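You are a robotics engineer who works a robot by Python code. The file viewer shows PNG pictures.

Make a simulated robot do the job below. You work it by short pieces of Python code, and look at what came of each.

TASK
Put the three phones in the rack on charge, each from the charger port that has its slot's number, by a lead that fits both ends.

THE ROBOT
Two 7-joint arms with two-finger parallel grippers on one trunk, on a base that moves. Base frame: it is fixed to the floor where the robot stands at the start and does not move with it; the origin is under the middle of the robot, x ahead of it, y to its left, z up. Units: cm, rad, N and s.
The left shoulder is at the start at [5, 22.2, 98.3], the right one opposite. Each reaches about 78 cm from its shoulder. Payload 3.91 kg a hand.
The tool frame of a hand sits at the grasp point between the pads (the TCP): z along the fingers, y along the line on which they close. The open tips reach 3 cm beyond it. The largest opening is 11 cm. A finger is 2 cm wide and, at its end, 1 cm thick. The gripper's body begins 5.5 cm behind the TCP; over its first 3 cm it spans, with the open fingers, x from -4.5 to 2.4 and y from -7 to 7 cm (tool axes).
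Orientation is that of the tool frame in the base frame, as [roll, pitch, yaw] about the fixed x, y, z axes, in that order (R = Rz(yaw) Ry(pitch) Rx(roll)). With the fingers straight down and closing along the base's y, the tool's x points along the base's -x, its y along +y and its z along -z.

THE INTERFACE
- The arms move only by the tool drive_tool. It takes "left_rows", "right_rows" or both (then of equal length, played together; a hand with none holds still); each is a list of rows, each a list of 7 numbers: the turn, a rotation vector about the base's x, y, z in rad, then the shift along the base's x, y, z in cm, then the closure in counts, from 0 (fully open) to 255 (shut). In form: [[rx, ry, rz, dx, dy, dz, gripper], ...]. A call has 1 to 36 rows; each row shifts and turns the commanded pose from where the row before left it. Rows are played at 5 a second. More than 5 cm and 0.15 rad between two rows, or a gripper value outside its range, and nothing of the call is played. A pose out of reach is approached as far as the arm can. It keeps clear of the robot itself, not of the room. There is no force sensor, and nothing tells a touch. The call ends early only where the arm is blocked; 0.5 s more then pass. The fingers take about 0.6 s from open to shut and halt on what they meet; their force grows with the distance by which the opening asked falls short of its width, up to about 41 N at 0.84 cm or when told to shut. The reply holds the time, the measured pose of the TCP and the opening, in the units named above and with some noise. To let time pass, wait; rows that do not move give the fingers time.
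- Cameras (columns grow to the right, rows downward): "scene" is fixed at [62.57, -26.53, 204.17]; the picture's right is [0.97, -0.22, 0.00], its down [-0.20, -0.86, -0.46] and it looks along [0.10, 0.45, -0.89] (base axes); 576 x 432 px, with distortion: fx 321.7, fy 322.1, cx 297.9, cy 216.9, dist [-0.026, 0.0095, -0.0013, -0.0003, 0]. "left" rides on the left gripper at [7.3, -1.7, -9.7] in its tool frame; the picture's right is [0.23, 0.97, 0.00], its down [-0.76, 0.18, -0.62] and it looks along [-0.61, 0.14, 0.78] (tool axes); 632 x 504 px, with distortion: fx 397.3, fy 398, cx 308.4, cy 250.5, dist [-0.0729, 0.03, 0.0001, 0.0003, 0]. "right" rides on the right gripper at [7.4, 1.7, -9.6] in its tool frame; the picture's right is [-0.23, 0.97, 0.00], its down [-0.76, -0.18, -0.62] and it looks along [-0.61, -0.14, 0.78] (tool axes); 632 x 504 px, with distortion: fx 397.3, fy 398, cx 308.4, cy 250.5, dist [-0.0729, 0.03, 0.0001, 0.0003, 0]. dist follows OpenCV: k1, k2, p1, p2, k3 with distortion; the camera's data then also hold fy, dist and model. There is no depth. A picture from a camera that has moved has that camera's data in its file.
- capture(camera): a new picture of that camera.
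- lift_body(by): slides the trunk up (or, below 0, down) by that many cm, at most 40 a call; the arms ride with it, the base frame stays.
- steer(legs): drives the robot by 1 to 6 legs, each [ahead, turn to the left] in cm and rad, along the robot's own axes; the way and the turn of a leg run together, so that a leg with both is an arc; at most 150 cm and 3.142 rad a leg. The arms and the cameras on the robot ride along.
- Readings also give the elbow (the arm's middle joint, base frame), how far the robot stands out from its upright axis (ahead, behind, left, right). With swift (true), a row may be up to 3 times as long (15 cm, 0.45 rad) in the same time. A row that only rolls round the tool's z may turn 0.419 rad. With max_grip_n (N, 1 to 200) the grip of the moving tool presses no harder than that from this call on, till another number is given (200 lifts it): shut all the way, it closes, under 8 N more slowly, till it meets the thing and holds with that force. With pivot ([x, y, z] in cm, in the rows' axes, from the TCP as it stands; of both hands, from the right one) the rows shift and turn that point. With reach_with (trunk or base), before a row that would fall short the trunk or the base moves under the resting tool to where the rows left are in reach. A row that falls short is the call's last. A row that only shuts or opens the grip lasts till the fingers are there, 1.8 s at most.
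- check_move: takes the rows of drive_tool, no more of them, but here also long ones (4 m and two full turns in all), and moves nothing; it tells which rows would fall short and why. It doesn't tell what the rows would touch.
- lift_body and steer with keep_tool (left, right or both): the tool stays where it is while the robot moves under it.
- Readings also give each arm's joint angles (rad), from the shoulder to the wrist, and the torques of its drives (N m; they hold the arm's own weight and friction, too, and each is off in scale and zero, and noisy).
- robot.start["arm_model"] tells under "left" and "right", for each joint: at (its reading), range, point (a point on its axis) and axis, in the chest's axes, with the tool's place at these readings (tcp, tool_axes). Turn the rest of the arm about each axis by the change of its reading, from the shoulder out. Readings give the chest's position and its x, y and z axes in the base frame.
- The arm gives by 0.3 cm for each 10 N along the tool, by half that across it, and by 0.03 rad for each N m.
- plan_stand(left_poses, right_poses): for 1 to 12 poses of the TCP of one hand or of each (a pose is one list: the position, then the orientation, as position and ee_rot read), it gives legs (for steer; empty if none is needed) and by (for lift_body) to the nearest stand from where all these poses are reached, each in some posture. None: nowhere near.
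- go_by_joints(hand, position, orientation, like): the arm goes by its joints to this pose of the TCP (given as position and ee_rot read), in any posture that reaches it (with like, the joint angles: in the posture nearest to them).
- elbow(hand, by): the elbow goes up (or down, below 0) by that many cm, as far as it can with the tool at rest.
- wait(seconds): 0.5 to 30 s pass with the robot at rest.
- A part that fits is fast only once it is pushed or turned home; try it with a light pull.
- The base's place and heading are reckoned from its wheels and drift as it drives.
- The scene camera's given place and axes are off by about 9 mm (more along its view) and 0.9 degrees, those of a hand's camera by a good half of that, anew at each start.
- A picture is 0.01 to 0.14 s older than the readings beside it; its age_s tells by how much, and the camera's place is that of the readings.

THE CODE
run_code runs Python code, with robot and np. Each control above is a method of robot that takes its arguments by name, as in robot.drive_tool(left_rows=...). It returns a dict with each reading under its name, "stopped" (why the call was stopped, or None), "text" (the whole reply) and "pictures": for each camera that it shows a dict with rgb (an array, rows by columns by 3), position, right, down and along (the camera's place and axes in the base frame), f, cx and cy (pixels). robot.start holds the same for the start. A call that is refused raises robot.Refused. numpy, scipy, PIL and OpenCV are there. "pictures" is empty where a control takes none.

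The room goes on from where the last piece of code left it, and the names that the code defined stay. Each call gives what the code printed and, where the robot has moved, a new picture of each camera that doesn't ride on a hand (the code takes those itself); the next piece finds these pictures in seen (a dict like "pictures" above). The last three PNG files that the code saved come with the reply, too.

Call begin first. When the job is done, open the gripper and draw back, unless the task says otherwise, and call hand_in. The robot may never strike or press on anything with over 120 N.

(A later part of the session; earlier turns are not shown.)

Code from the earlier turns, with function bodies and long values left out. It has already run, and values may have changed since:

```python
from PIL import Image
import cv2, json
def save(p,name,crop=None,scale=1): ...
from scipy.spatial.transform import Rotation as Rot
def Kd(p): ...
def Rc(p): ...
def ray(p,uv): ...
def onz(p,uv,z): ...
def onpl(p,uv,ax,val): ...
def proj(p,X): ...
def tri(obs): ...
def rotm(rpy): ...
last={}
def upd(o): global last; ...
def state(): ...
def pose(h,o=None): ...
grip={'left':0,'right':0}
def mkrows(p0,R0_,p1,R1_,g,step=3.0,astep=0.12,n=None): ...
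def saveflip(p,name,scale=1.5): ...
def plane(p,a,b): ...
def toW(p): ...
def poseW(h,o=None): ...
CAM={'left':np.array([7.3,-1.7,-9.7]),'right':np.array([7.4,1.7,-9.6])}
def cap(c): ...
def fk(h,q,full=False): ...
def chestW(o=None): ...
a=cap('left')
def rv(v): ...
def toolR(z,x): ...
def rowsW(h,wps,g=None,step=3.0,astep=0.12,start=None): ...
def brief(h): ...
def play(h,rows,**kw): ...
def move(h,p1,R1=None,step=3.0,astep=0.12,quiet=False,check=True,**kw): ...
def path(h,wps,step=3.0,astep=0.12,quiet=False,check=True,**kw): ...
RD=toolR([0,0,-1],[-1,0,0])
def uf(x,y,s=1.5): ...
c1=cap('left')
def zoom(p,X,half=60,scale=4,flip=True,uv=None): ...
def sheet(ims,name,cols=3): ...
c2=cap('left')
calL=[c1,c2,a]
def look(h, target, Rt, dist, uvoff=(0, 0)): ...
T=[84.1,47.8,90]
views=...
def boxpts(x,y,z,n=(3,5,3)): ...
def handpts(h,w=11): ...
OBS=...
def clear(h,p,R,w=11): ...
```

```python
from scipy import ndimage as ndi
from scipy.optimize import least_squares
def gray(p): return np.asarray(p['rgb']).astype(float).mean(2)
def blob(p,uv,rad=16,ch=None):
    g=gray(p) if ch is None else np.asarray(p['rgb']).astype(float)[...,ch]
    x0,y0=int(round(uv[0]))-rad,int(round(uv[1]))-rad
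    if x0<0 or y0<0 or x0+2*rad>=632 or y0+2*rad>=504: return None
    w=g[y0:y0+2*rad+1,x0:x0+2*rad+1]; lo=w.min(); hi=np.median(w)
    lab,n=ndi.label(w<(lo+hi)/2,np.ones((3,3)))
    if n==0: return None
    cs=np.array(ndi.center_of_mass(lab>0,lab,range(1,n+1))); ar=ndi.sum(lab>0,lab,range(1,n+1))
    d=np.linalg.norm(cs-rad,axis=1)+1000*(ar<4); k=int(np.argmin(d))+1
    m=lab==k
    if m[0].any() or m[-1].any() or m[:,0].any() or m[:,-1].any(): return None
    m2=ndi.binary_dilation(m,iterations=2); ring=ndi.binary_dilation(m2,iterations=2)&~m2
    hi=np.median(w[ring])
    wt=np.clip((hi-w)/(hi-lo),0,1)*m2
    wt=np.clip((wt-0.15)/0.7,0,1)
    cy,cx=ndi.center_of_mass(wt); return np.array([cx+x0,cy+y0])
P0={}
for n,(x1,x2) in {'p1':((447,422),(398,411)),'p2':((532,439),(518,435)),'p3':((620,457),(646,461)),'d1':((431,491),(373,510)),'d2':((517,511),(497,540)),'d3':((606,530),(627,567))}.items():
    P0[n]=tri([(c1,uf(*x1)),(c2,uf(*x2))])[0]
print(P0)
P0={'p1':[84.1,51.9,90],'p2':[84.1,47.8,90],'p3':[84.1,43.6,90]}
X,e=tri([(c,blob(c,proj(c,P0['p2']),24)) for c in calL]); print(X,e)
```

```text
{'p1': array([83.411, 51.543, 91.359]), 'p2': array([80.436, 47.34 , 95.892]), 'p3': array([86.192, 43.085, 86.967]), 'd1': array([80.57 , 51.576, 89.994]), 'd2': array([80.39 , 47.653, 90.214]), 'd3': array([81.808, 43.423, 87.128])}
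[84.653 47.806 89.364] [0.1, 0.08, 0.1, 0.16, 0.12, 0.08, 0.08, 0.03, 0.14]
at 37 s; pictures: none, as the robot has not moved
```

```python
P0={'p1':[84.65,52.0,89.36],'p2':[84.65,47.8,89.36],'p3':[84.65,43.6,89.36],'d1':[82.1,52,87.6],'d2':[82.1,47.8,87.6],'d3':[82.1,43.6,87.6]}
def collect(cal,P0):
    obs=[]
    for c in cal:
        for n,X in P0.items():
            d=np.linalg.norm(np.array(X)-c['position'])
            uv=blob(c,proj(c,X),int(np.clip(500/d,10,28)))
            if uv is not None and np.linalg.norm(uv-proj(c,X))<250/d: obs.append((c,n,uv))
    return obs
HE={'left':np.zeros(6),'right':np.zeros(6)}
def fix(p,he=None):
    he=HE[p['cam']] if he is None else he
    R=Rc(p); q=dict(p); R2=R@rv(he[3:]); q['position']=p['position']+R@he[:3]
    q['right'],q['down'],q['along']=R2.T; return q
def handeye(obs,P0,cams):
    names=list(P0)
    def unpack(x): return {h:x[6*i:6*i+6] for i,h in enumerate(cams)},dict(zip(names,x[6*len(cams):].reshape(-1,3)))
    def res(x):
        he,P=unpack(x); r=[]
        for c,n,uv in obs: r+=list(proj(fix(c,he.get(c['cam'])),P[n])-uv)
        for h in cams: r+=list(he[h][:3]/0.5*0.5)+list(he[h][3:]/0.01*0.5)
        return np.array(r)
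    x0=np.concatenate([HE[h] for h in cams]+[np.array(P0[n],float) for n in names])
    s=least_squares(res,x0,loss='soft_l1',f_scale=1.0,x_scale='jac'); he,P=unpack(s.x)
    return he,P,res(s.x)[:2*len(obs)].reshape(-1,2)
obsL=collect(calL,P0); print(len(obsL))
he,P,rs=handeye(obsL,P0,['left']); print(he,P,np.sqrt((rs**2).mean()))
for (c,n,uv),r_ in zip(obsL,rs): print(c['id'],n,r_.round(1),end='; ')
```

```text
50
{'left': array([-0.111, -0.053,  0.089, -0.006,  0.004,  0.011])} {'p1': array([84.781, 52.157, 89.472]), 'p2': array([84.702, 47.869, 89.433]), 'p3': array([84.622, 43.574, 89.406]), 'd1': array([81.728, 52.142, 87.902]), 'd2': array([81.645, 47.911, 87.807]), 'd3': array([81.579, 43.6  , 87.758])} 1.0527058605569874
2 p1 [ 1.  -0.8]; 2 p2 [ 1.1 -0.8]; 2 p3 [ 1.1 -0.8]; 2 d1 [ 0.7 -0.5]; 2 d2 [ 0.8 -0.6]; 2 d3 [ 0.7 -0.6]; 3 p1 [-1.1 -0.3]; 3 p2 [-0.5 -0.1]; 3 p3 [0.  0.1]; 3 d1 [-1.8 -0.1]; 3 d2 [-1.   0.1]; 3 d3 [-0.4  0.7]; 0 p1 [-0.2  0.2]; 0 p2 [-0.5  0.2]; 0 p3 [-1.   0.2]; 0 d1 [-0.3  0.2]; 0 d2 [-0.6  0.1]; 0 d3 [-1.2  0.2]; 10 p1 [ 1.5 -0.2]; 10 p2 [ 1.8 -0.4]; 10 p3 [ 2.  -0.6]; 10 d1 [ 1.3 -0.1]; 10 d2 [ 1.5 -0.2]; 10 d3 [ 1.5 -0.2]; 11 p1 [ 1.3 -3. ]; 11 p2 [ 1.  -2.7]; 11 p3 [ 0.5 -2.5]; 11 d1 [ 1. -3.]; 11 d2 [ 0.6 -2.9]; 11 d3 [ 0.2 -2.5]; 12 p1 [-2.   0.5]; 12 p2 [-1.5  0.5]; 12 p3 [-1.   0.4]; 13 p1 [0.  0.8]; 13 p2 [-0.1  0.8]; 13 p3 [-0.2  0.6]; 13 d1 [0.1 1.3]; 13 d2 [0.  0.9]; 13 d3 [-0.5  0.7]; 14 p1 [ 0.2 -0.2]; 14 p2 [0.2 0.1]; 14 p3 [0.1 0.3]; 14 d1 [-0.4 -0.2]; 14 d2 [-0.2 -0. ]; 14 d3 [-0.4  0.4]; 15 p1 [-0.5  1.3]; 15 p2 [-0.6  1.3]; 15 p3 [-0.9  1.5]; 15 d1 [-0.8  1.4]; 15 d2 [-0.8  1.4];
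at 37 s; pictures: none, as the robot has not moved
```

```python
HE['left']=he['left']
move('left',[64,52,103],RD)
o=upd(robot.steer(legs=[[8,0]])); print(o['robot x, y, heading'],o['stands out'],chestW()); brief('left'); brief('right')
e1=cap('left'); saveflip(e1,'l.png')
move('left',[66,47,93],RD); state()
e2=cap('left'); saveflip(e2,'l2.png')
```

```text
left p [ 64.041  52.159 102.89 ] z [ 0.009 -0.007 -1.   ] x [-1.    -0.001 -0.009] w 11.0 q [ 2.208  0.864 -2.086  1.789  1.957 -1.477  0.815] elb [ 43.  72. 124.] stop None
[35.67, 17.98, -0.319] [48.4, 29.3, 50.9, 40.6] (array([ 27.946,  28.184, 112.05 ]), array([[ 1.   ,  0.011, -0.   ],
       [-0.011,  1.   ,  0.   ],
       [ 0.   ,  0.   ,  1.   ]]))
left p [ 71.913  51.98  102.97 ] z [ 0.004 -0.006 -1.   ] x [-1.    -0.001 -0.004] w 11.0 q [ 2.206  0.862 -2.086  1.787  1.958 -1.478  0.815] elb [ 51.  72. 124.] stop None
right p [ 70.826  10.004 133.78 ] z [ 0.288  0.001 -0.958] x [-0.958  0.007 -0.288] w 11.03 q [ 2.539  0.468 -1.724  1.133 -1.073  1.96  -2.426] elb [ 48.  -6. 135.] stop None
left p [65.985 47.06  93.16 ] z [ 0.003  0.    -1.   ] x [-1.    -0.002 -0.003] w 11.0 q [ 2.066  0.829 -2.161  2.093  1.759 -1.23   1.147] elb [ 53.  71. 121.] stop None
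at 42 s; pictures: scene, l.png, l2.png
```

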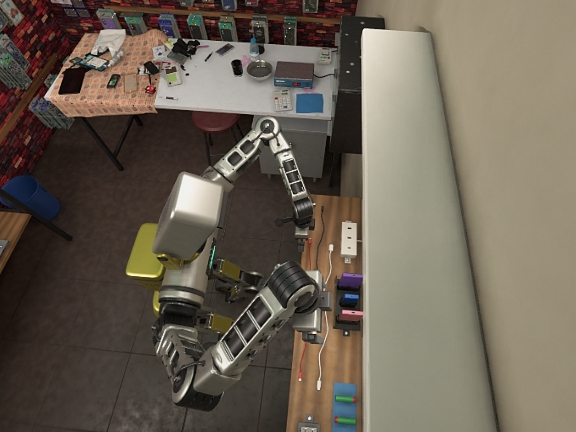

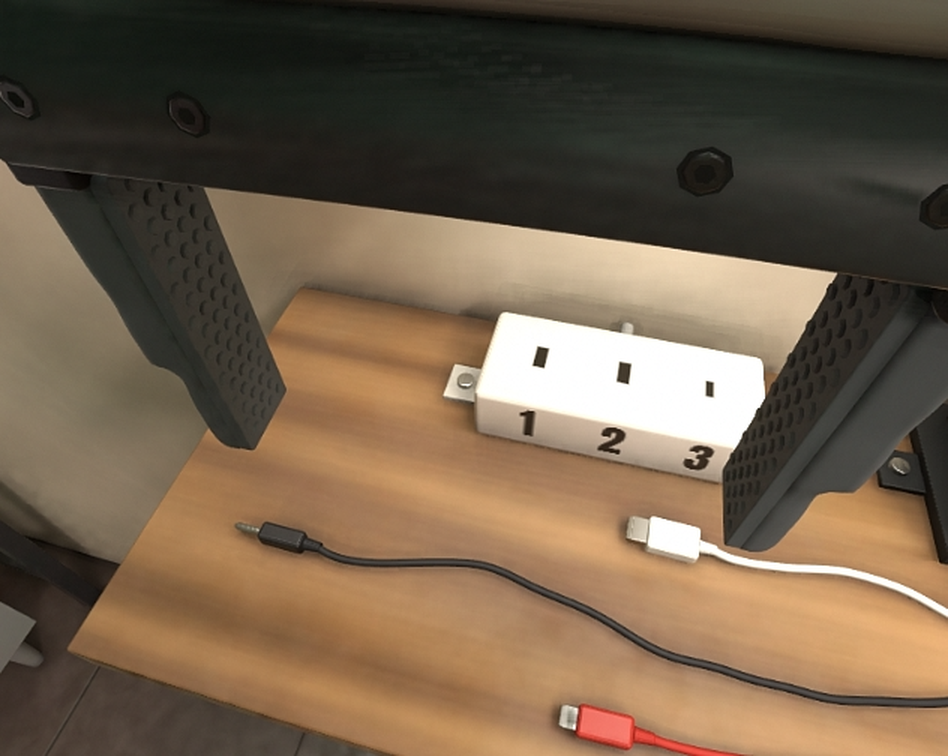

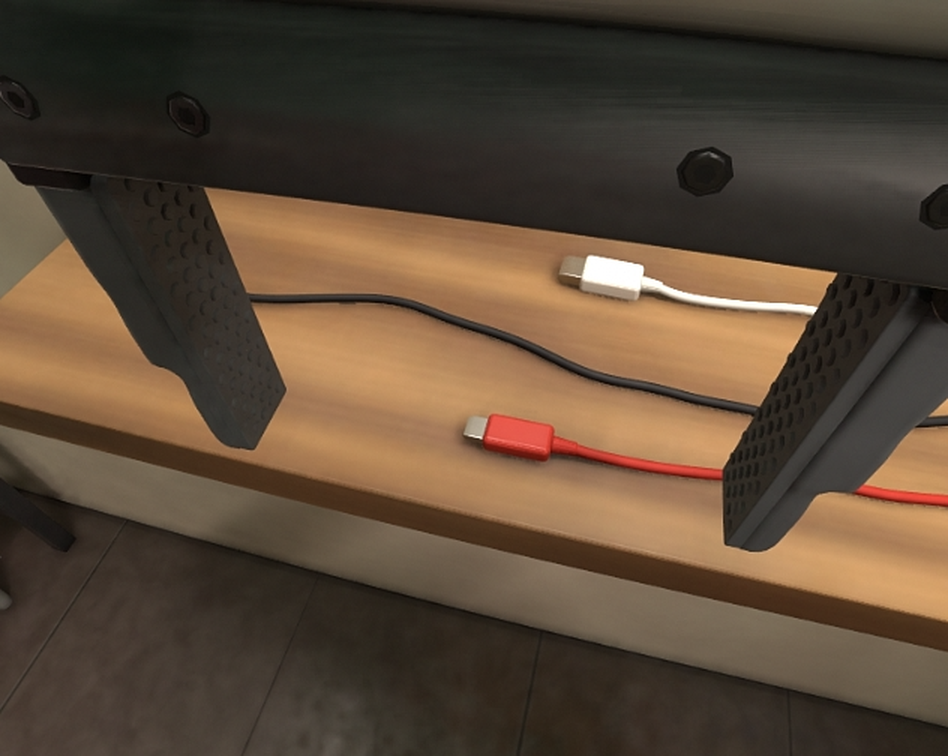

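```python
from PIL import ImageDraw
def ortho(p,c,half=2.5,ppc=80,a1=(0,-1,0),a2=(-1,0,0),grid=1.0,gain=1.0):
    # picture right = a1, picture down = a2, on the plane through c
    q=fix(p); c=np.array(c,float); a1=np.array(a1,float);a2=np.array(a2,float)
    hw,hh=(half,half) if np.isscalar(half) else half
    xs=(np.arange(int(2*hw*ppc))+.5)/ppc-hw; ys=(np.arange(int(2*hh*ppc))+.5)/ppc-hh
    X=c+xs[None,:,None]*a1+ys[:,None,None]*a2
    Y=(X.reshape(-1,3)-q['position'])@Rc(q); K,d=Kd(q); x=Y[:,0]/Y[:,2];y=Y[:,1]/Y[:,2]; r2=x*x+y*y; f=1+d[0]*r2+d[1]*r2*r2
    U=K[0,0]*(x*f+2*d[2]*x*y+d[3]*(r2+2*x*x))+K[0,2]; V=K[1,1]*(y*f+d[2]*(r2+2*y*y)+2*d[3]*x*y)+K[1,2]
    im=cv2.remap(np.asarray(p['rgb']).astype(np.uint8),U.reshape(X.shape[:2]).astype(np.float32),V.reshape(X.shape[:2]).astype(np.float32),cv2.INTER_CUBIC)
    if gain!=1: im=(255*(im/255.)**(1/gain)).astype(np.uint8)
    im=Image.fromarray(im); D=ImageDraw.Draw(im)
    if grid:
        for i in np.arange(-int(hw/grid),int(hw/grid)+1):
            for j in np.arange(-int(hh/grid),int(hh/grid)+1):
                x,y=(i*grid+hw)*ppc,(j*grid+hh)*ppc; s=6 if i==0 and j==0 else 2
                D.line([x-s,y,x+s,y],fill=(0,255,0));D.line([x,y-s,x,y+s],fill=(0,255,0))
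    D.text((3,3),'#%d c=%s'%(p['id'],np.round(c,2)),fill=(0,255,255))
    return im
move('right',[66,-2,112],rv([0,-0.1,0])@RD)
path('left',[([68,45,110],RD),([79,27,109],rv([-0.15,0,0])@RD)]); state()
f1=cap('left'); saveflip(f1,'l.png')
f1r=cap('right'); saveflip(f1r,'r.png')
```

```text
right p [ 66.032  -2.041 112.14 ] z [ 0.104  0.    -0.995] x [-0.995  0.004 -0.104] w 11.03 q [ 2.423  1.11  -1.953  1.902 -1.171  1.749 -2.384] elb [ 43. -20. 123.] stop None
left p [ 79.128  27.083 108.7  ] z [-0.001 -0.141 -0.99 ] x [-1.     0.002  0.001] w 11.0 q [ 2.044  0.106 -1.852  1.061  2.178 -1.504  0.908] elb [ 60.  51. 125.] stop None
at 48 s; pictures: scene, l.png, r.png
```

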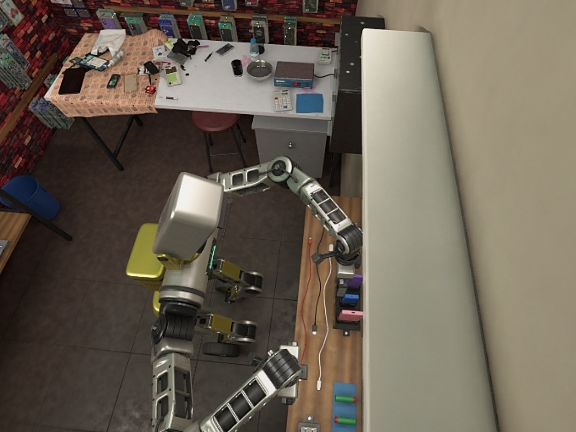

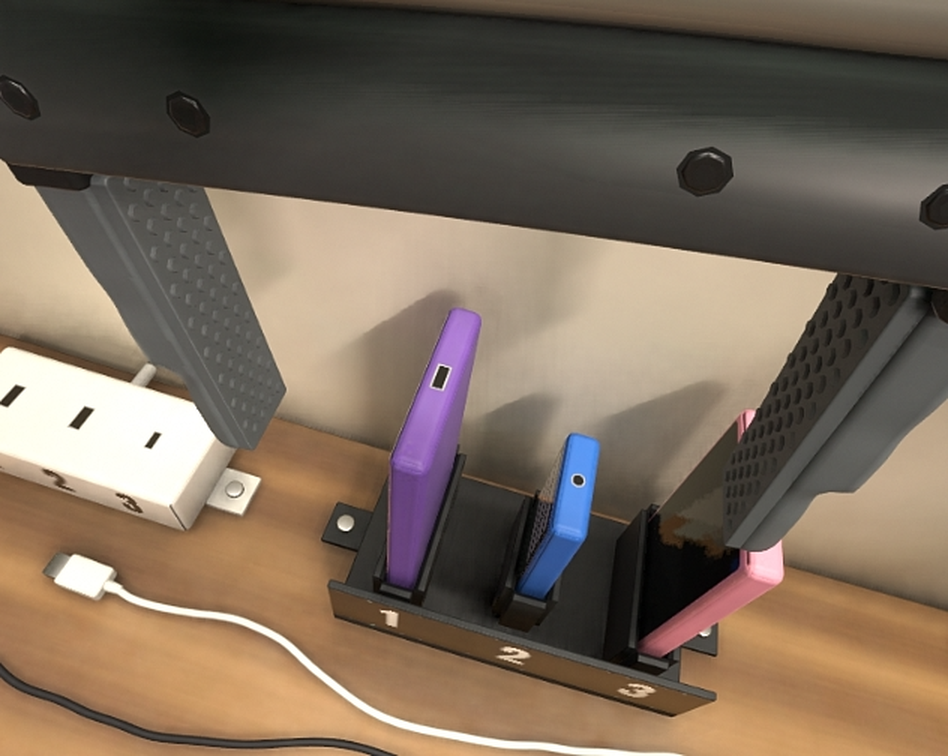

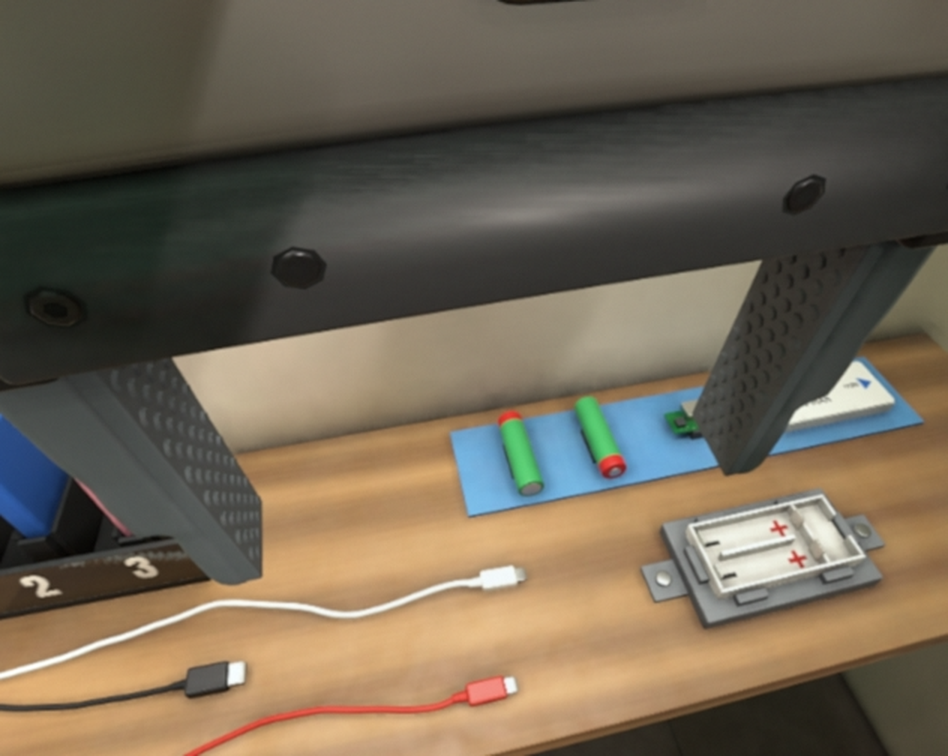

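```python
move('left',[79,23.5,108],rv([-0.25,0,0])@RD); state(); f2=cap('left'); saveflip(f2,'l.png')
move('right',[69,-3,94],RD); state(); f2r=cap('right'); saveflip(f2r,'r.png')
for xy in [(440,377),(578,481)]: pass
Xpu=tri([(fix(f1),uf(440,377)),(fix(f2),blob(f2,proj(f2,onz(fix(f1),uf(440,377),101.3)),14,0))]); print(Xpu)
```

```text
left p [ 78.907  23.262 108.16 ] z [-0.005 -0.24  -0.971] x [-1.     0.001  0.005] w 11.0 q [ 2.009  0.061 -1.826  1.031  2.208 -1.419  0.925] elb [ 60.  50. 125.] stop None
right p [68.834 -2.916 94.01 ] z [-0.001 -0.001 -1.   ] x [-1.    -0.003  0.001] w 11.03 q [ 2.063  1.101 -2.155  1.911 -1.41   1.375 -2.426] elb [ 46. -20. 118.] stop None
(array([ 84.367,  28.879, 101.79 ]), [0.0, 0.0])
at 52 s; pictures: scene, l.png, r.png
```

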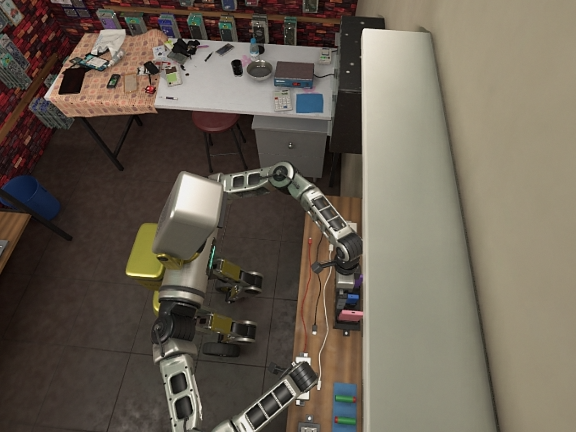

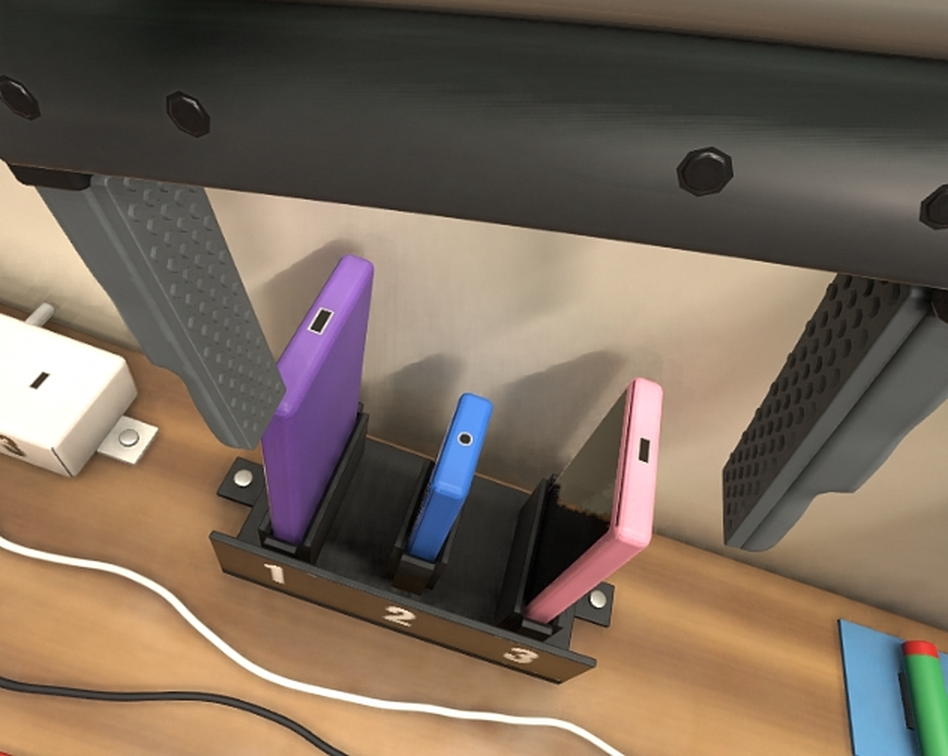

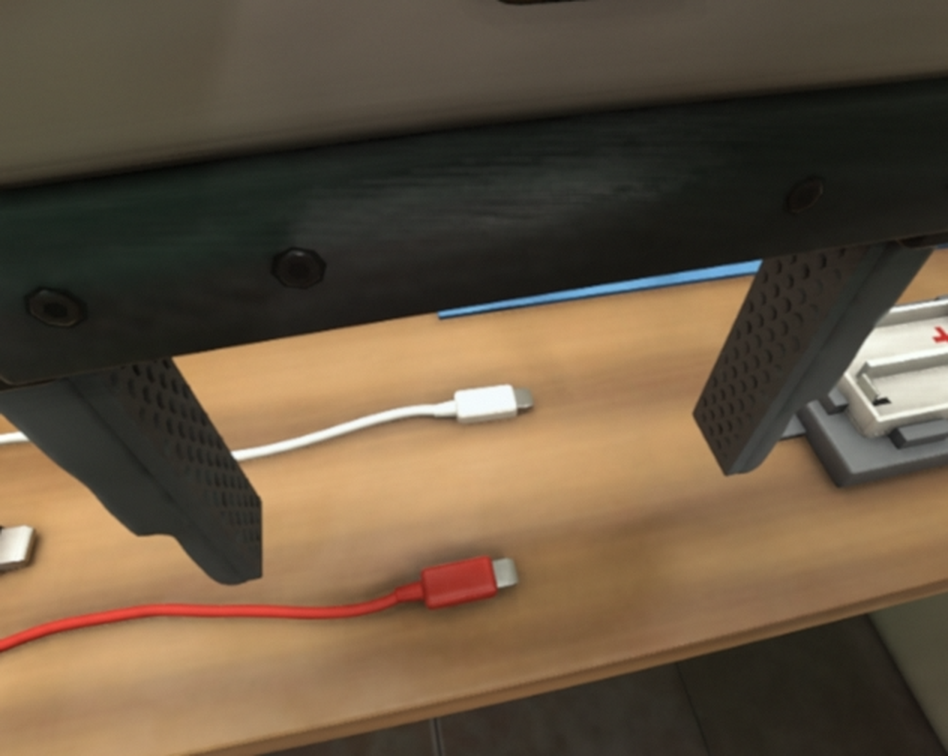

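```python
calL2=[f1,f2,e1]
for p,Rt in [([77,27,109],rv([-0.45,0,0])@rv([0,0,0.5])@RD),([76,26,108],rv([0,-0.4,0])@rv([-0.3,0,0])@RD),([77,38,109],rv([0,0,-0.3])@RD)]:
    print(clear('left',np.array(p),Rt))
    if move('left',p,Rt): state(); calL2.append(cap('left'))
move('left',[66,58,110],RD)
calR=[]
move('right',[68,2,110],RD,quiet=True)
for p,Rt in [([78,22,109],RD),([77,20,110],rv([0,0,0.5])@RD),([77,24,110],rv([0,0,-0.5])@RD),([76,22,108],rv([0,-0.4,0])@RD),([78,20,109],rv([0.4,0,0])@RD),([78,26,109],rv([-0.3,0,0])@RD),([77,33,110],rv([0.4,0,0])@RD)]:
    print(clear('right',np.array(p),Rt))
    if move('right',p,Rt): state(); calR.append(cap('right'))
sheet([Image.fromarray(c['rgb']).rotate(180).resize((421,336)) for c in calL2[3:]+calR],'z.png',4)
```

```text
{}
left p [ 77.073  27.169 109.06 ] z [ 0.002 -0.446 -0.895] x [-0.877 -0.431  0.212] w 11.0 q [ 2.058  0.339 -1.848  1.354  2.313 -1.199  1.415] elb [ 59.  58. 125.] stop None
{'purple': 3.0}
left p [ 75.983  25.789 107.92 ] z [ 0.378 -0.292 -0.878] x [-0.918  0.001 -0.396] w 11.0 q [ 2.208  0.312 -1.939  1.679  1.859 -0.981  1.265] elb [ 57.  58. 129.] stop None
{}
left p [ 77.072  38.25  108.98 ] z [-0.007 -0.008 -1.   ] x [-0.954  0.299  0.004] w 11.0 q [ 2.152  0.38  -1.941  1.349  2.131 -1.571  0.578] elb [ 58.  60. 127.] stop None
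left p [ 65.836  57.915 109.95 ] z [ 0.002  0.001 -1.   ] x [-1.     0.004 -0.002] w 11.0 q [ 2.471  1.089 -2.089  1.897  2.03  -1.733  0.749] elb [ 44.  76. 123.] stop None
{}
right p [ 78.039  21.975 108.99 ] z [-0.005 -0.004 -1.   ] x [-1.     0.001  0.005] w 11.03 q [ 2.101  0.229 -1.902  1.208 -1.019  1.588 -2.257] elb [ 59.   1. 126.] stop None
{}
right p [ 77.026  20.063 109.94 ] z [ 0.006  0.004 -1.   ] x [-0.878 -0.479 -0.007] w 11.03 q [ 2.087  0.314 -1.817  1.29  -1.086  1.637 -2.723] elb [ 58.  -1. 126.] stop None
{}
right p [ 77.036  24.016 110.18 ] z [-0.001  0.001 -1.   ] x [-0.877  0.481  0.001] w 11.03 q [ 2.162  0.171 -1.953  1.196 -0.935  1.566 -1.744] elb [ 58.   2. 128.] stop None
{'purple': 3.9}
right p [ 76.027  21.927 107.91 ] z [ 0.394  0.    -0.919] x [-0.919 -0.004 -0.394] w 11.03 q [ 2.269  0.367 -1.995  1.724 -1.332  1.223 -1.899] elb [ 55.  -3. 130.] stop None
{'pink': 2.8}
right p [ 77.983  20.024 109.13 ] z [ 0.002  0.394 -0.919] x [-1.     0.002 -0.001] w 11.03 q [ 2.021  0.513 -1.796  1.381 -0.916  1.351 -2.335] elb [ 57.  -7. 123.] stop None
{'purple': 3.1}
right p [ 78.091  25.899 108.86 ] z [-0.006 -0.298 -0.955] x [-1.     0.004  0.005] w 11.03 q [ 2.101 -0.091 -1.995  0.934 -1.063  1.789 -2.267] elb [ 59.  10. 126.] stop None
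{'purple': 3.1}
right p [ 76.95   33.043 109.98 ] z [-0.002  0.389 -0.921] x [-1.    -0.003  0.001] w 11.03 q [ 2.016  0.166 -1.749  1.194 -0.904  1.312 -2.173] elb [ 60.   3. 125.] stop None
at 77 s; pictures: scene, z.png
```

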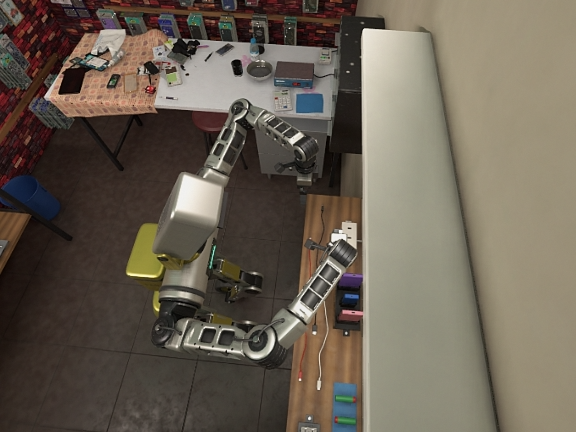

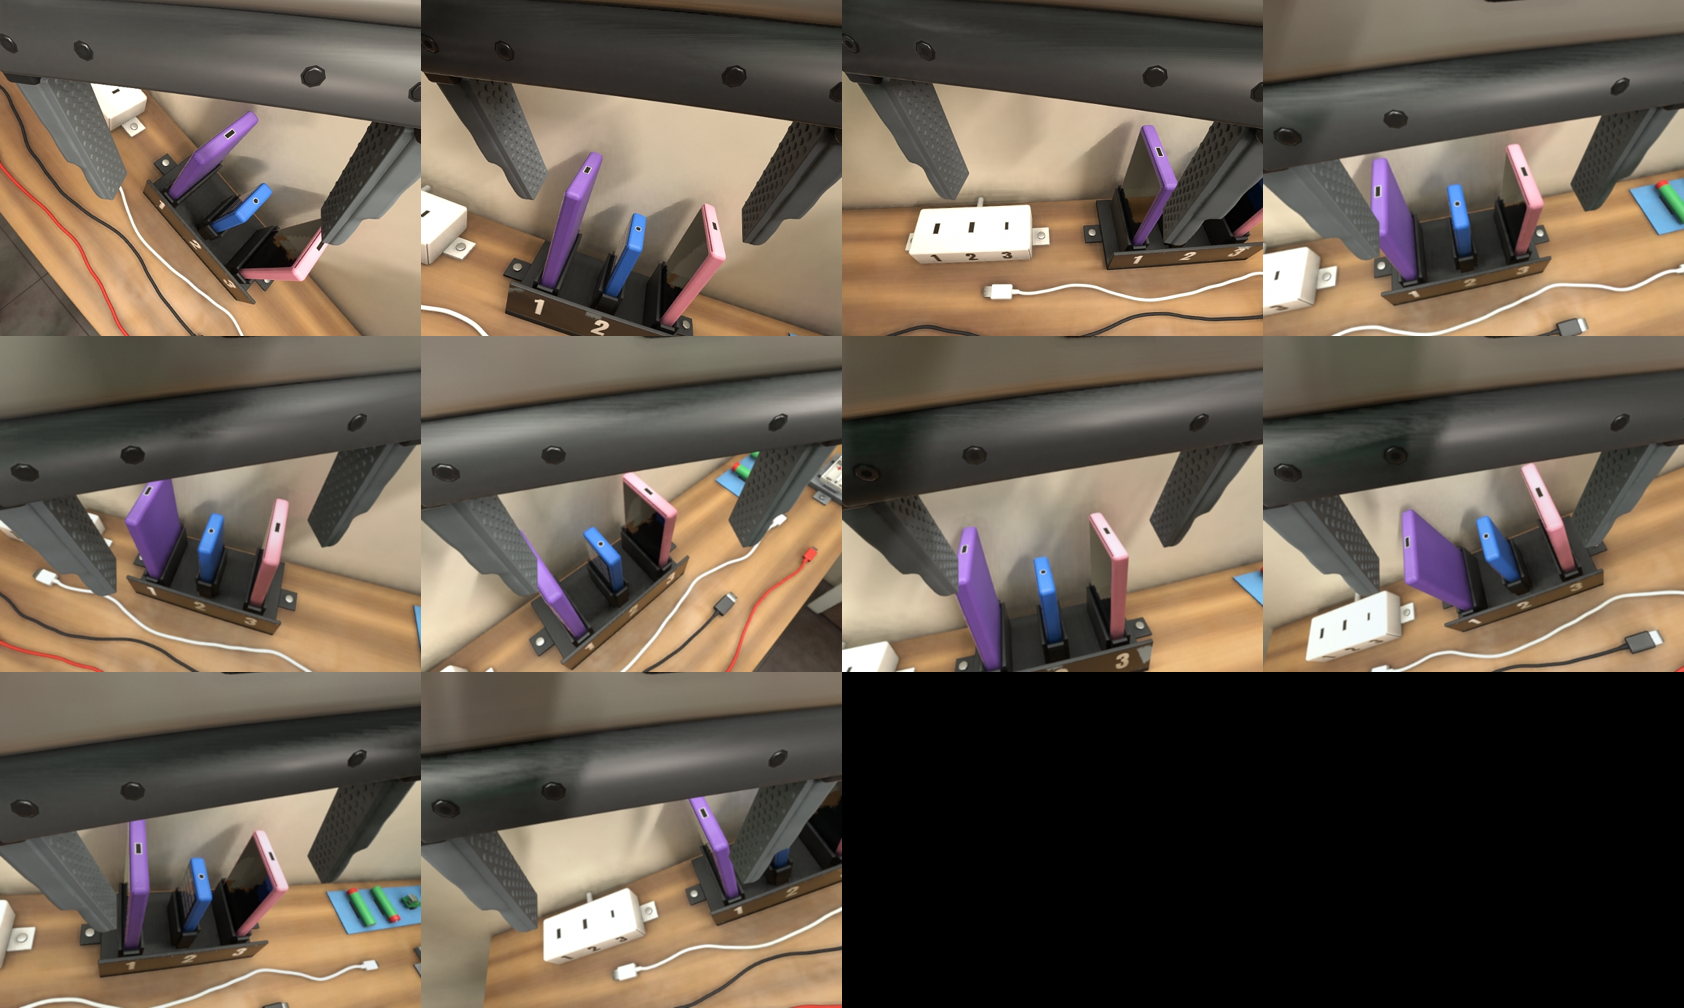

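```python
def blob2(p,uv,rad=24,thr=115,maxd=20):
    g=np.asarray(p['rgb']).astype(float).max(2)
    x0,y0=int(round(uv[0]))-rad,int(round(uv[1]))-rad
    if x0<0 or y0<0 or x0+2*rad>=632 or y0+2*rad>=504: return None
    w=g[y0:y0+2*rad+1,x0:x0+2*rad+1]
    lab,n=ndi.label(w<thr); best=None
    for k in range(1,n+1):
        m=lab==k
        if m.sum()<5 or m[0].any() or m[-1].any() or m[:,0].any() or m[:,-1].any(): continue
        m2=ndi.binary_dilation(m,iterations=1); ring=ndi.binary_dilation(m2,iterations=1)&~m2
        hi=np.percentile(w[ring],25); lo=w[m].min()
        if hi<thr+15: continue
        wt=np.clip(((hi-w)/(hi-lo)-0.15)/0.7,0,1)*m2
        cy,cx=ndi.center_of_mass(wt); c=np.array([cx+x0,cy+y0]); d=np.linalg.norm(c-uv)
        if d<maxd and (best is None or d<best[0]): best=(d,c)
    return None if best is None else best[1]
print(tri([(fix(f1),uf(578,481)),(fix(f2),uf(465,439))]), onz(fix(f2),uf(644,450),100.6))
P1={'p1':P['p1'],'p2':P['p2'],'p3':P['p3'],'pu':[84.37,28.8,101.7],'bl':tri([(fix(f1),uf(578,481)),(fix(f2),uf(465,439))])[0],'pk':onz(fix(f2),uf(644,450),100.6)}
def collect2(cal,P0,maxd=20):
    obs=[]
    for c in cal:
        for n,X in P0.items():
            uv=blob2(c,proj(fix(c),X),maxd=maxd)
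            if uv is not None: obs.append((c,n,uv))
    return obs
obs2=collect2(calL2+calR,P1)
he,P2,rs=handeye(obs2,P1,['left','right']); print(he,P2,np.sqrt((rs**2).mean()))
for (c,n,uv),r_ in zip(obs2,rs): print(c['cam'][0],c['id'],n,r_.round(1),end='; ')
```

```text
(array([84.215, 22.74 , 97.595]), [0.0, 0.0]) [ 84.282  16.465 100.6  ]
{'left': array([ 0.054, -0.258,  0.337, -0.012,  0.002,  0.007]), 'right': array([0.239, 0.715, 0.133, 0.003, 0.006, 0.002])} {'p1': array([84.52 , 52.058, 89.884]), 'p2': array([84.478, 47.892, 89.834]), 'p3': array([84.404, 43.717, 89.776]), 'pu': array([ 84.158,  28.913, 101.854]), 'bl': array([84.082, 22.926, 97.764]), 'pk': array([ 83.958,  16.883, 100.949])} 0.7785952042320895
l 18 p2 [ 0.3 -0.6]; l 18 p3 [ 0.1 -0.7]; l 18 pu [-0.2 -0.7]; l 18 bl [ 0.1 -0.7]; l 20 p3 [0.5 0.6]; l 20 pu [1.  0.6]; l 20 bl [1.1 0.6]; l 20 pk [1.3 0.5]; l 16 p1 [0.5 0. ]; l 16 p2 [0.4 0.1]; l 16 p3 [ 0.4 -0.3]; l 22 p3 [-0.6 -0. ]; l 22 pu [-1.  0.]; l 22 bl [-0.7  0.5]; l 23 pu [-1.  -0.3]; l 23 bl [-0.1 -0.5]; l 23 pk [-0.1 -1.1]; l 24 p1 [-0.6  0.3]; l 24 p2 [-0.6  0.5]; l 24 p3 [-0.6  0.4]; l 24 pu [-0.1  0.4]; r 25 pu [ 2.2 -0.3]; r 25 bl [ 2.5 -0. ]; r 25 pk [3. 0.]; r 26 pu [-0.5 -0.5]; r 26 bl [-0.3  0. ]; r 26 pk [0.  0.1]; r 27 bl [-2.7  0.5]; r 27 pk [-2.4  0.9]; r 28 pu [-1.1  0.3]; r 28 bl [-0.5  0.1]; r 28 pk [-0.5 -0.1]; r 29 p1 [ 0.6 -0.1]; r 29 p2 [0.4 0.2]; r 29 p3 [0.2 0.1]; r 29 pu [0.2 0.3]; r 29 bl [0.2 0.3]; r 29 pk [0.1 0.4]; r 30 pu [ 0.2 -0.4]; r 30 bl [ 0.2 -0.5]; r 30 pk [-0.3 -0.2]; r 31 p1 [-0.5 -0.1]; r 31 p2 [-0.3 -0. ]; r 31 p3 [-0.3 -0.1]; r 31 pu [ 0.6 -0.9];
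at 77 s; pictures: none, as the robot has not moved
```

```python
# joint fit: first set has own point names (other stand), tied by common spacing
Pall=dict(P2); obsA=list(obs2)
for n in P: Pall['o'+n]=P[n]
obsA+=[(c,'o'+n,uv) for c,n,uv in obsL if c['id']!=0]
he,P3,rs=handeye(obsA,Pall,['left','right']); print(he,P3,np.sqrt((rs**2).mean()))
HE.update(he)
def toolpose(c):
    return poseW(c['cam'],c['o'])
for c,pts in [(f2,[(255,448),(285,390),(725,543),(724,468)]),(f2r,[(261,577),(261,500),(728,472),(695,414)])]:
    p,R=toolpose(c); q=fix(c)
    print(c['cam'],'cam in tool',R.T@(q['position']-p))
    for xy in pts:
        o_,v=ray(q,uf(*xy)); o_=R.T@(o_-p); v=R.T@v
        t=(np.sign(v[1])*5.5-o_[1])/v[1]; t2=(3-o_[2])/v[2]; print(xy,o_+t*v,o_+t2*v)
```

```text
{'left': array([-0.274, -0.103,  0.354, -0.006,  0.013,  0.007]), 'right': array([0.095, 0.953, 0.162, 0.011, 0.01 , 0.002])} {'p1': array([84.358, 52.033, 90.028]), 'p2': array([84.342, 47.895, 89.943]), 'p3': array([84.306, 43.738, 89.833]), 'pu': array([ 84.214,  28.85 , 101.869]), 'bl': array([84.102, 22.874, 97.78 ]), 'pk': array([ 83.989,  16.83 , 100.976]), 'op1': array([84.702, 52.143, 89.504]), 'op2': array([84.655, 47.9  , 89.466]), 'op3': array([84.612, 43.658, 89.431]), 'od1': array([81.691, 52.12 , 87.937]), 'od2': array([81.647, 47.929, 87.829]), 'od3': array([81.622, 43.664, 87.763])} 0.9454609651663003
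left cam in tool [ 7.013 -1.926 -9.473]
(255, 448) [0.79  5.5   2.812] [0.694 5.614 3.   ]
(285, 390) [-0.998  5.5    2.739] [-1.169  5.659  3.   ]
(725, 543) [ 1.071 -5.5    2.209] [ 0.668 -5.742  3.   ]
(724, 468) [-0.766 -5.5    2.22 ] [-1.285 -5.738  3.   ]
right cam in tool [  6.527   1.767 -10.204]
(261, 577) [1.263 5.5   2.123] [0.889 5.766 3.   ]
(261, 500) [-0.598  5.5    2.171] [-1.075  5.75   3.   ]
(728, 472) [ 1.017 -5.5    2.557] [ 0.826 -5.752  3.   ]
(695, 414) [-0.811 -5.5    2.655] [-1.008 -5.695  3.   ]
at 77 s; pictures: none, as the robot has not moved
```

```python
print('whA',tri([(fix(e1),uf(673,535)),(fix(e2),uf(612,273))]))
print('redL',tri([(fix(e1),uf(606,724)),(fix(e2),uf(518,432))]))
print('whC',tri([(fix(f1r),uf(498,577)),(fix(f2r),uf(485,400))]))
print('redR',tri([(fix(f1r),uf(486,689)),(fix(f2r),uf(459,578))]))
ims=[ortho(e2,onz(fix(e2),uf(612,273),86.6)),ortho(e2,onz(fix(e2),uf(518,432),86.5)),ortho(e1,onz(fix(e1),uf(282,535),86.6)),
     ortho(f2r,onz(fix(f2r),uf(485,400),86.5)),ortho(f2r,onz(fix(f2r),uf(459,578),86.5)),ortho(f1r,onz(fix(f1r),uf(206,677),86.6)),
     ortho(f2,P3['pu']),ortho(f2,P3['bl']),ortho(f2,P3['pk'])]
sheet(ims,'z.png',3)
```

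```text
whA (array([78.093, 44.41 , 86.445]), [0.0, 0.0])
redL (array([69.554, 46.589, 86.559]), [0.04, 0.04])
whC (array([74.356, -3.716, 87.227]), [0.03, 0.03])
redR (array([67.885, -1.529, 88.556]), [0.05, 0.05])
at 77 s; pictures: z.png
```

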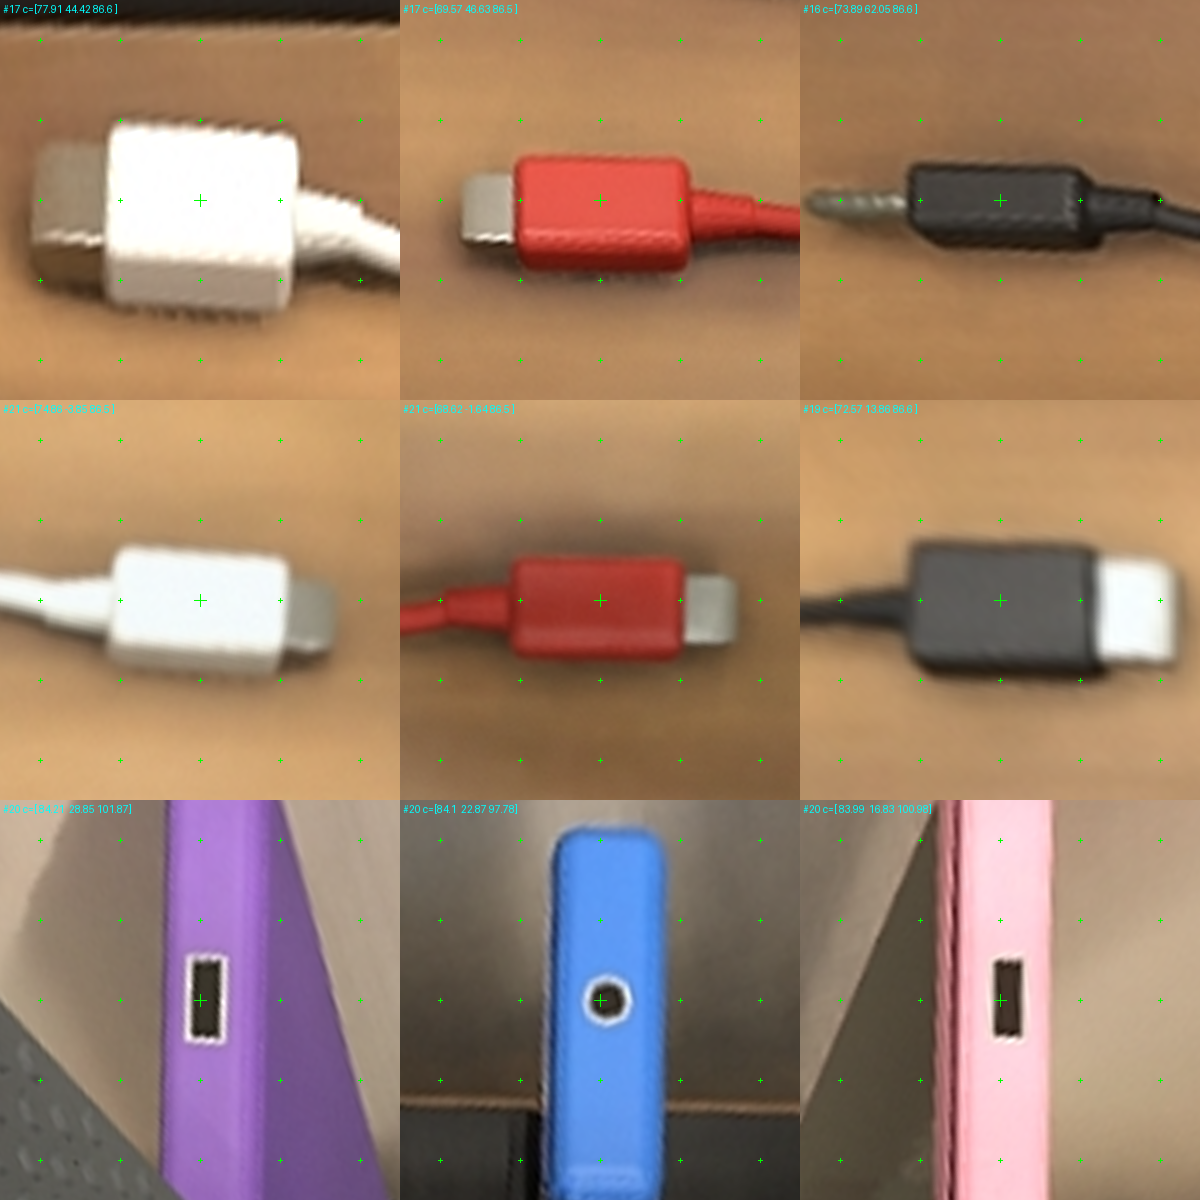

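```python
PHI=np.radians(45)
def RB(phi=PHI,yaw=0): return rv([0,0,yaw])@toolR([np.sin(phi),0,-np.cos(phi)],[-np.cos(phi),0,-np.sin(phi)])
RAh={'right':toolR([0,1,0],[0,0,1]),'left':toolR([0,-1,0],[0,0,1])}
RAp={'right':toolR([0,0,-1],[0,1,0]),'left':toolR([0,0,-1],[0,-1,0])}
def setgrip(h,w=None,counts=None,n=3,**kw):
    if counts is None: counts=255*(1-w/11.0)
    grip[h]=float(np.clip(counts,0,255))
    o=upd(robot.drive_tool(**{h+'_rows':[[0,0,0,0,0,0,grip[h]]]*n},**kw)); print(h,'width',o[h+'_gripper_width'],o['stopped'])
path('right',[([70,15,112],RD),([70,5,110],RAp['right'])])
move('right',[72,5,108],RAh['right'])
move('left',[68,30,112],RB())
setgrip('left',2.5); setgrip('right',2.5)
g1=cap('left');g2=cap('right'); save(g1,'l.png',None,1.3); save(g2,'r.png',None,1.3)
```

```text
right p [ 69.984   5.142 110.22 ] z [ 0.004  0.001 -1.   ] x [-0.     1.     0.001] w 11.03 q [ 2.447  0.768 -2.178  1.744 -0.983  1.543 -0.803] elb [ 48. -14. 129.] stop None
right p [ 71.79    4.883 107.67 ] z [-0.002  1.    -0.01 ] x [-0.002  0.01   1.   ] w 11.03 q [ 1.733  1.222 -1.916  1.583  0.11   1.241 -1.775] elb [ 45. -22. 113.] stop None
left p [ 67.853  29.972 112.01 ] z [ 0.706 -0.    -0.708] x [-0.708 -0.002 -0.706] w 11.0 q [ 2.517  0.288 -1.92   2.112  1.552 -1.241  1.808] elb [ 51.  57. 135.] stop None
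left width 2.55 None
right width 2.54 None
at 90 s; pictures: scene, l.png, r.png
```

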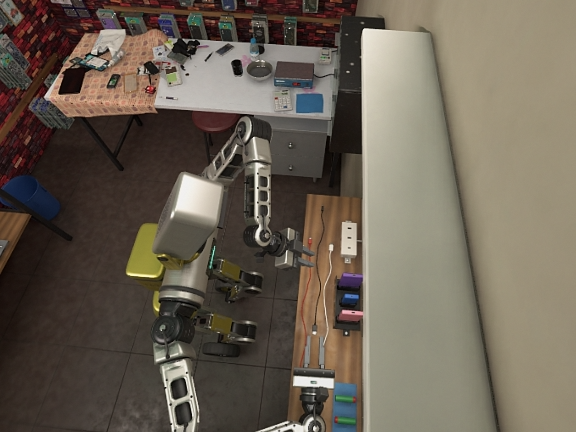

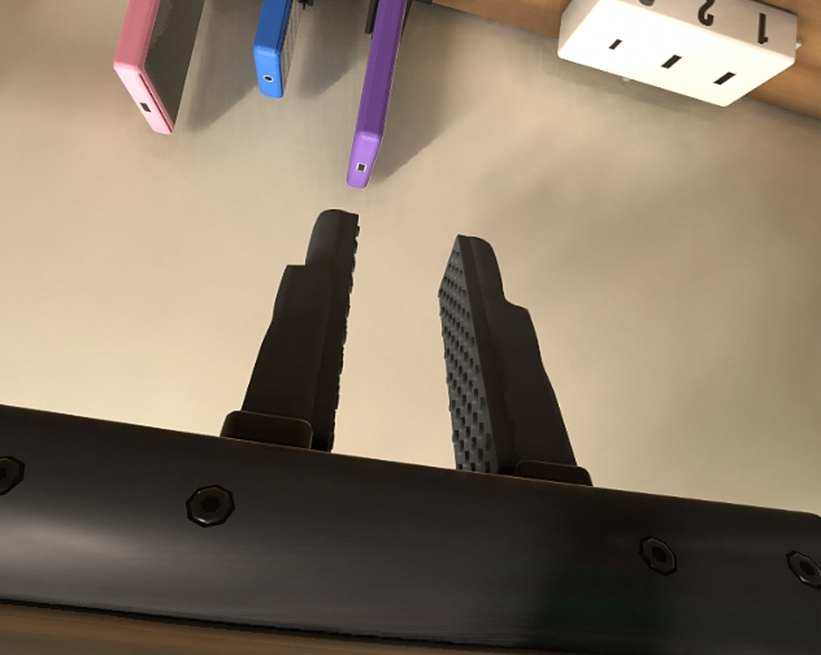

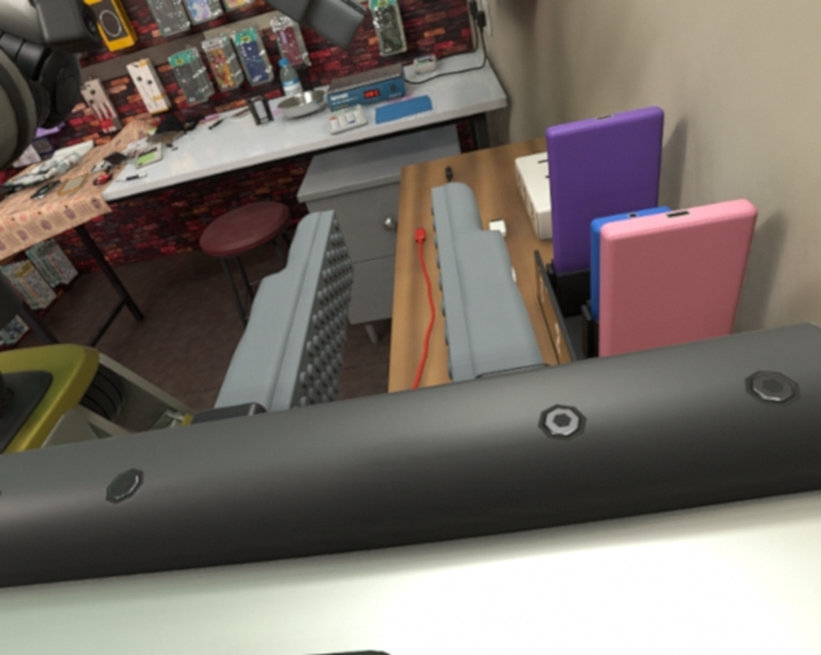

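```python
move('right',[66,2,120],rv([0.35,0,0])@RAh['right'])
setgrip('right',11)
move('left',[73,30,108],RB())
g3=cap('right')
p,R=poseW('left')
im=ortho(g3,p+R@np.array([0,0,-8]),half=16,ppc=28,a1=(1,0,0),a2=(0,0,-1),grid=2)
save(g3,'r.png',None,1.5)
save(seen['scene'],'s.png',(230,190,380,432),4)
```

```text
right p [ 65.915   2.049 120.03 ] z [-0.002  0.941  0.338] x [ 0.001 -0.338  0.941] w 2.54 q [ 1.763  1.449 -1.731  1.794  0.387  1.25  -1.663] elb [ 38. -23. 113.] stop None
right width 10.99 None
left p [ 72.971  30.031 107.86 ] z [ 0.706  0.002 -0.708] x [-0.708 -0.002 -0.706] w 2.55 q [ 2.377  0.255 -2.026  2.025  1.384 -1.168  1.812] elb [ 54.  56. 132.] stop None
at 94 s; pictures: scene, r.png, s.png
```

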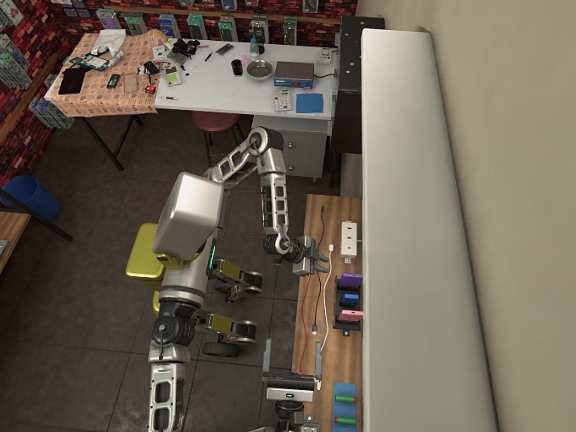

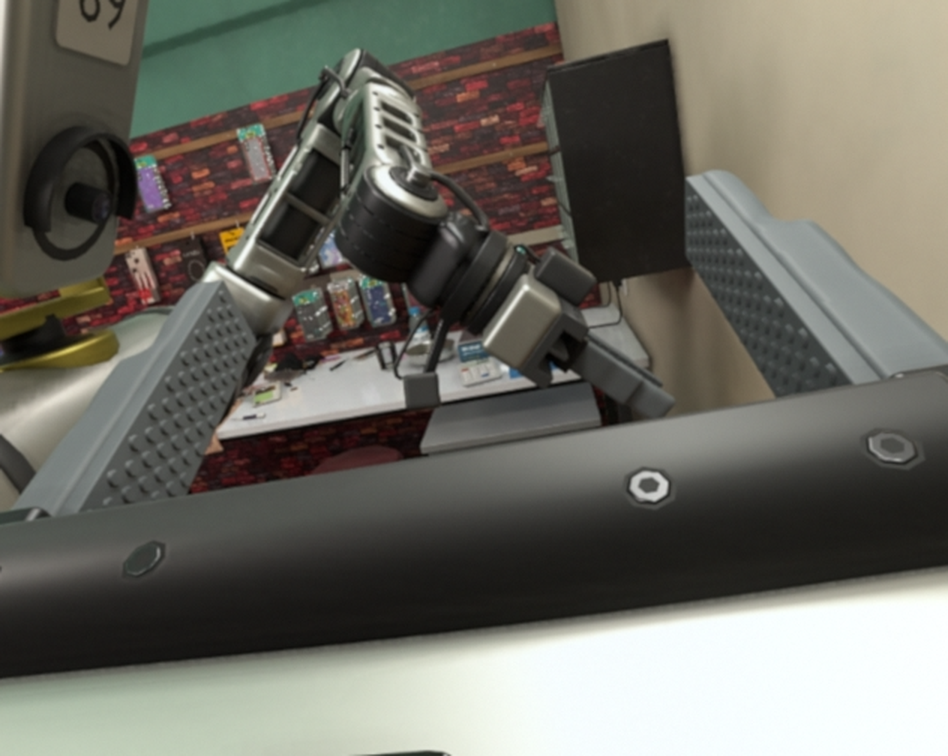

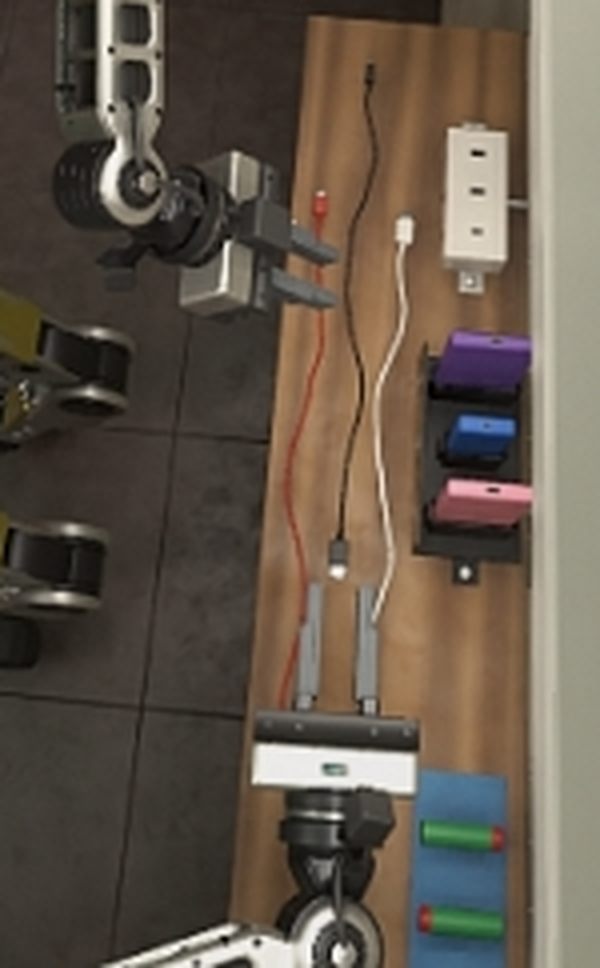

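```python
move('left',[68,36,110],RB())
setgrip('right',3.0)
path('right',[([70,-2,108],RAh['right']),([72,-3,100],RAp['right'])])
move('right',[71,-3,94],RAp['right']); state(); h1=cap('right')
move('right',[74.6,-4.8,92],RAp['right']); state(); h2=cap('right')
save(h1,'r1.png',None,1.3); save(h2,'r2.png',None,1.3)
sheet([ortho(h1,[74.6,-3.65,86.5]),ortho(h2,[74.6,-3.65,86.5]),ortho(f2r,[74.6,-3.65,86.5])],'z.png')
```

```text
left p [ 68.06   35.962 109.8  ] z [ 0.707 -0.001 -0.707] x [-0.707 -0.    -0.707] w 2.55 q [ 2.529  0.483 -2.026  2.285  1.442 -1.196  1.798] elb [ 50.  62. 134.] stop None
right width 3.0 None
right p [ 71.838  -2.98  100.2  ] z [ 0.007 -0.008 -1.   ] x [ 0.002  1.    -0.008] w 3.0 q [ 2.171  1.004 -2.129  1.756 -1.281  1.484 -0.929] elb [ 48. -18. 121.] stop None
right p [71.126 -2.725 94.06 ] z [ 0.002  0.004 -1.   ] x [0.003 1.    0.004] w 3.0 q [ 2.053  1.037 -2.161  1.819 -1.375  1.353 -0.892] elb [ 48. -19. 119.] stop None
right p [74.335 -4.898 92.02 ] z [-0.008  0.002 -1.   ] x [-0.007  1.     0.002] w 3.0 q [ 1.974  0.969 -2.178  1.63  -1.349  1.3   -1.03 ] elb [ 50. -18. 118.] stop None
at 104 s; pictures: scene, r1.png, r2.png, z.png
```

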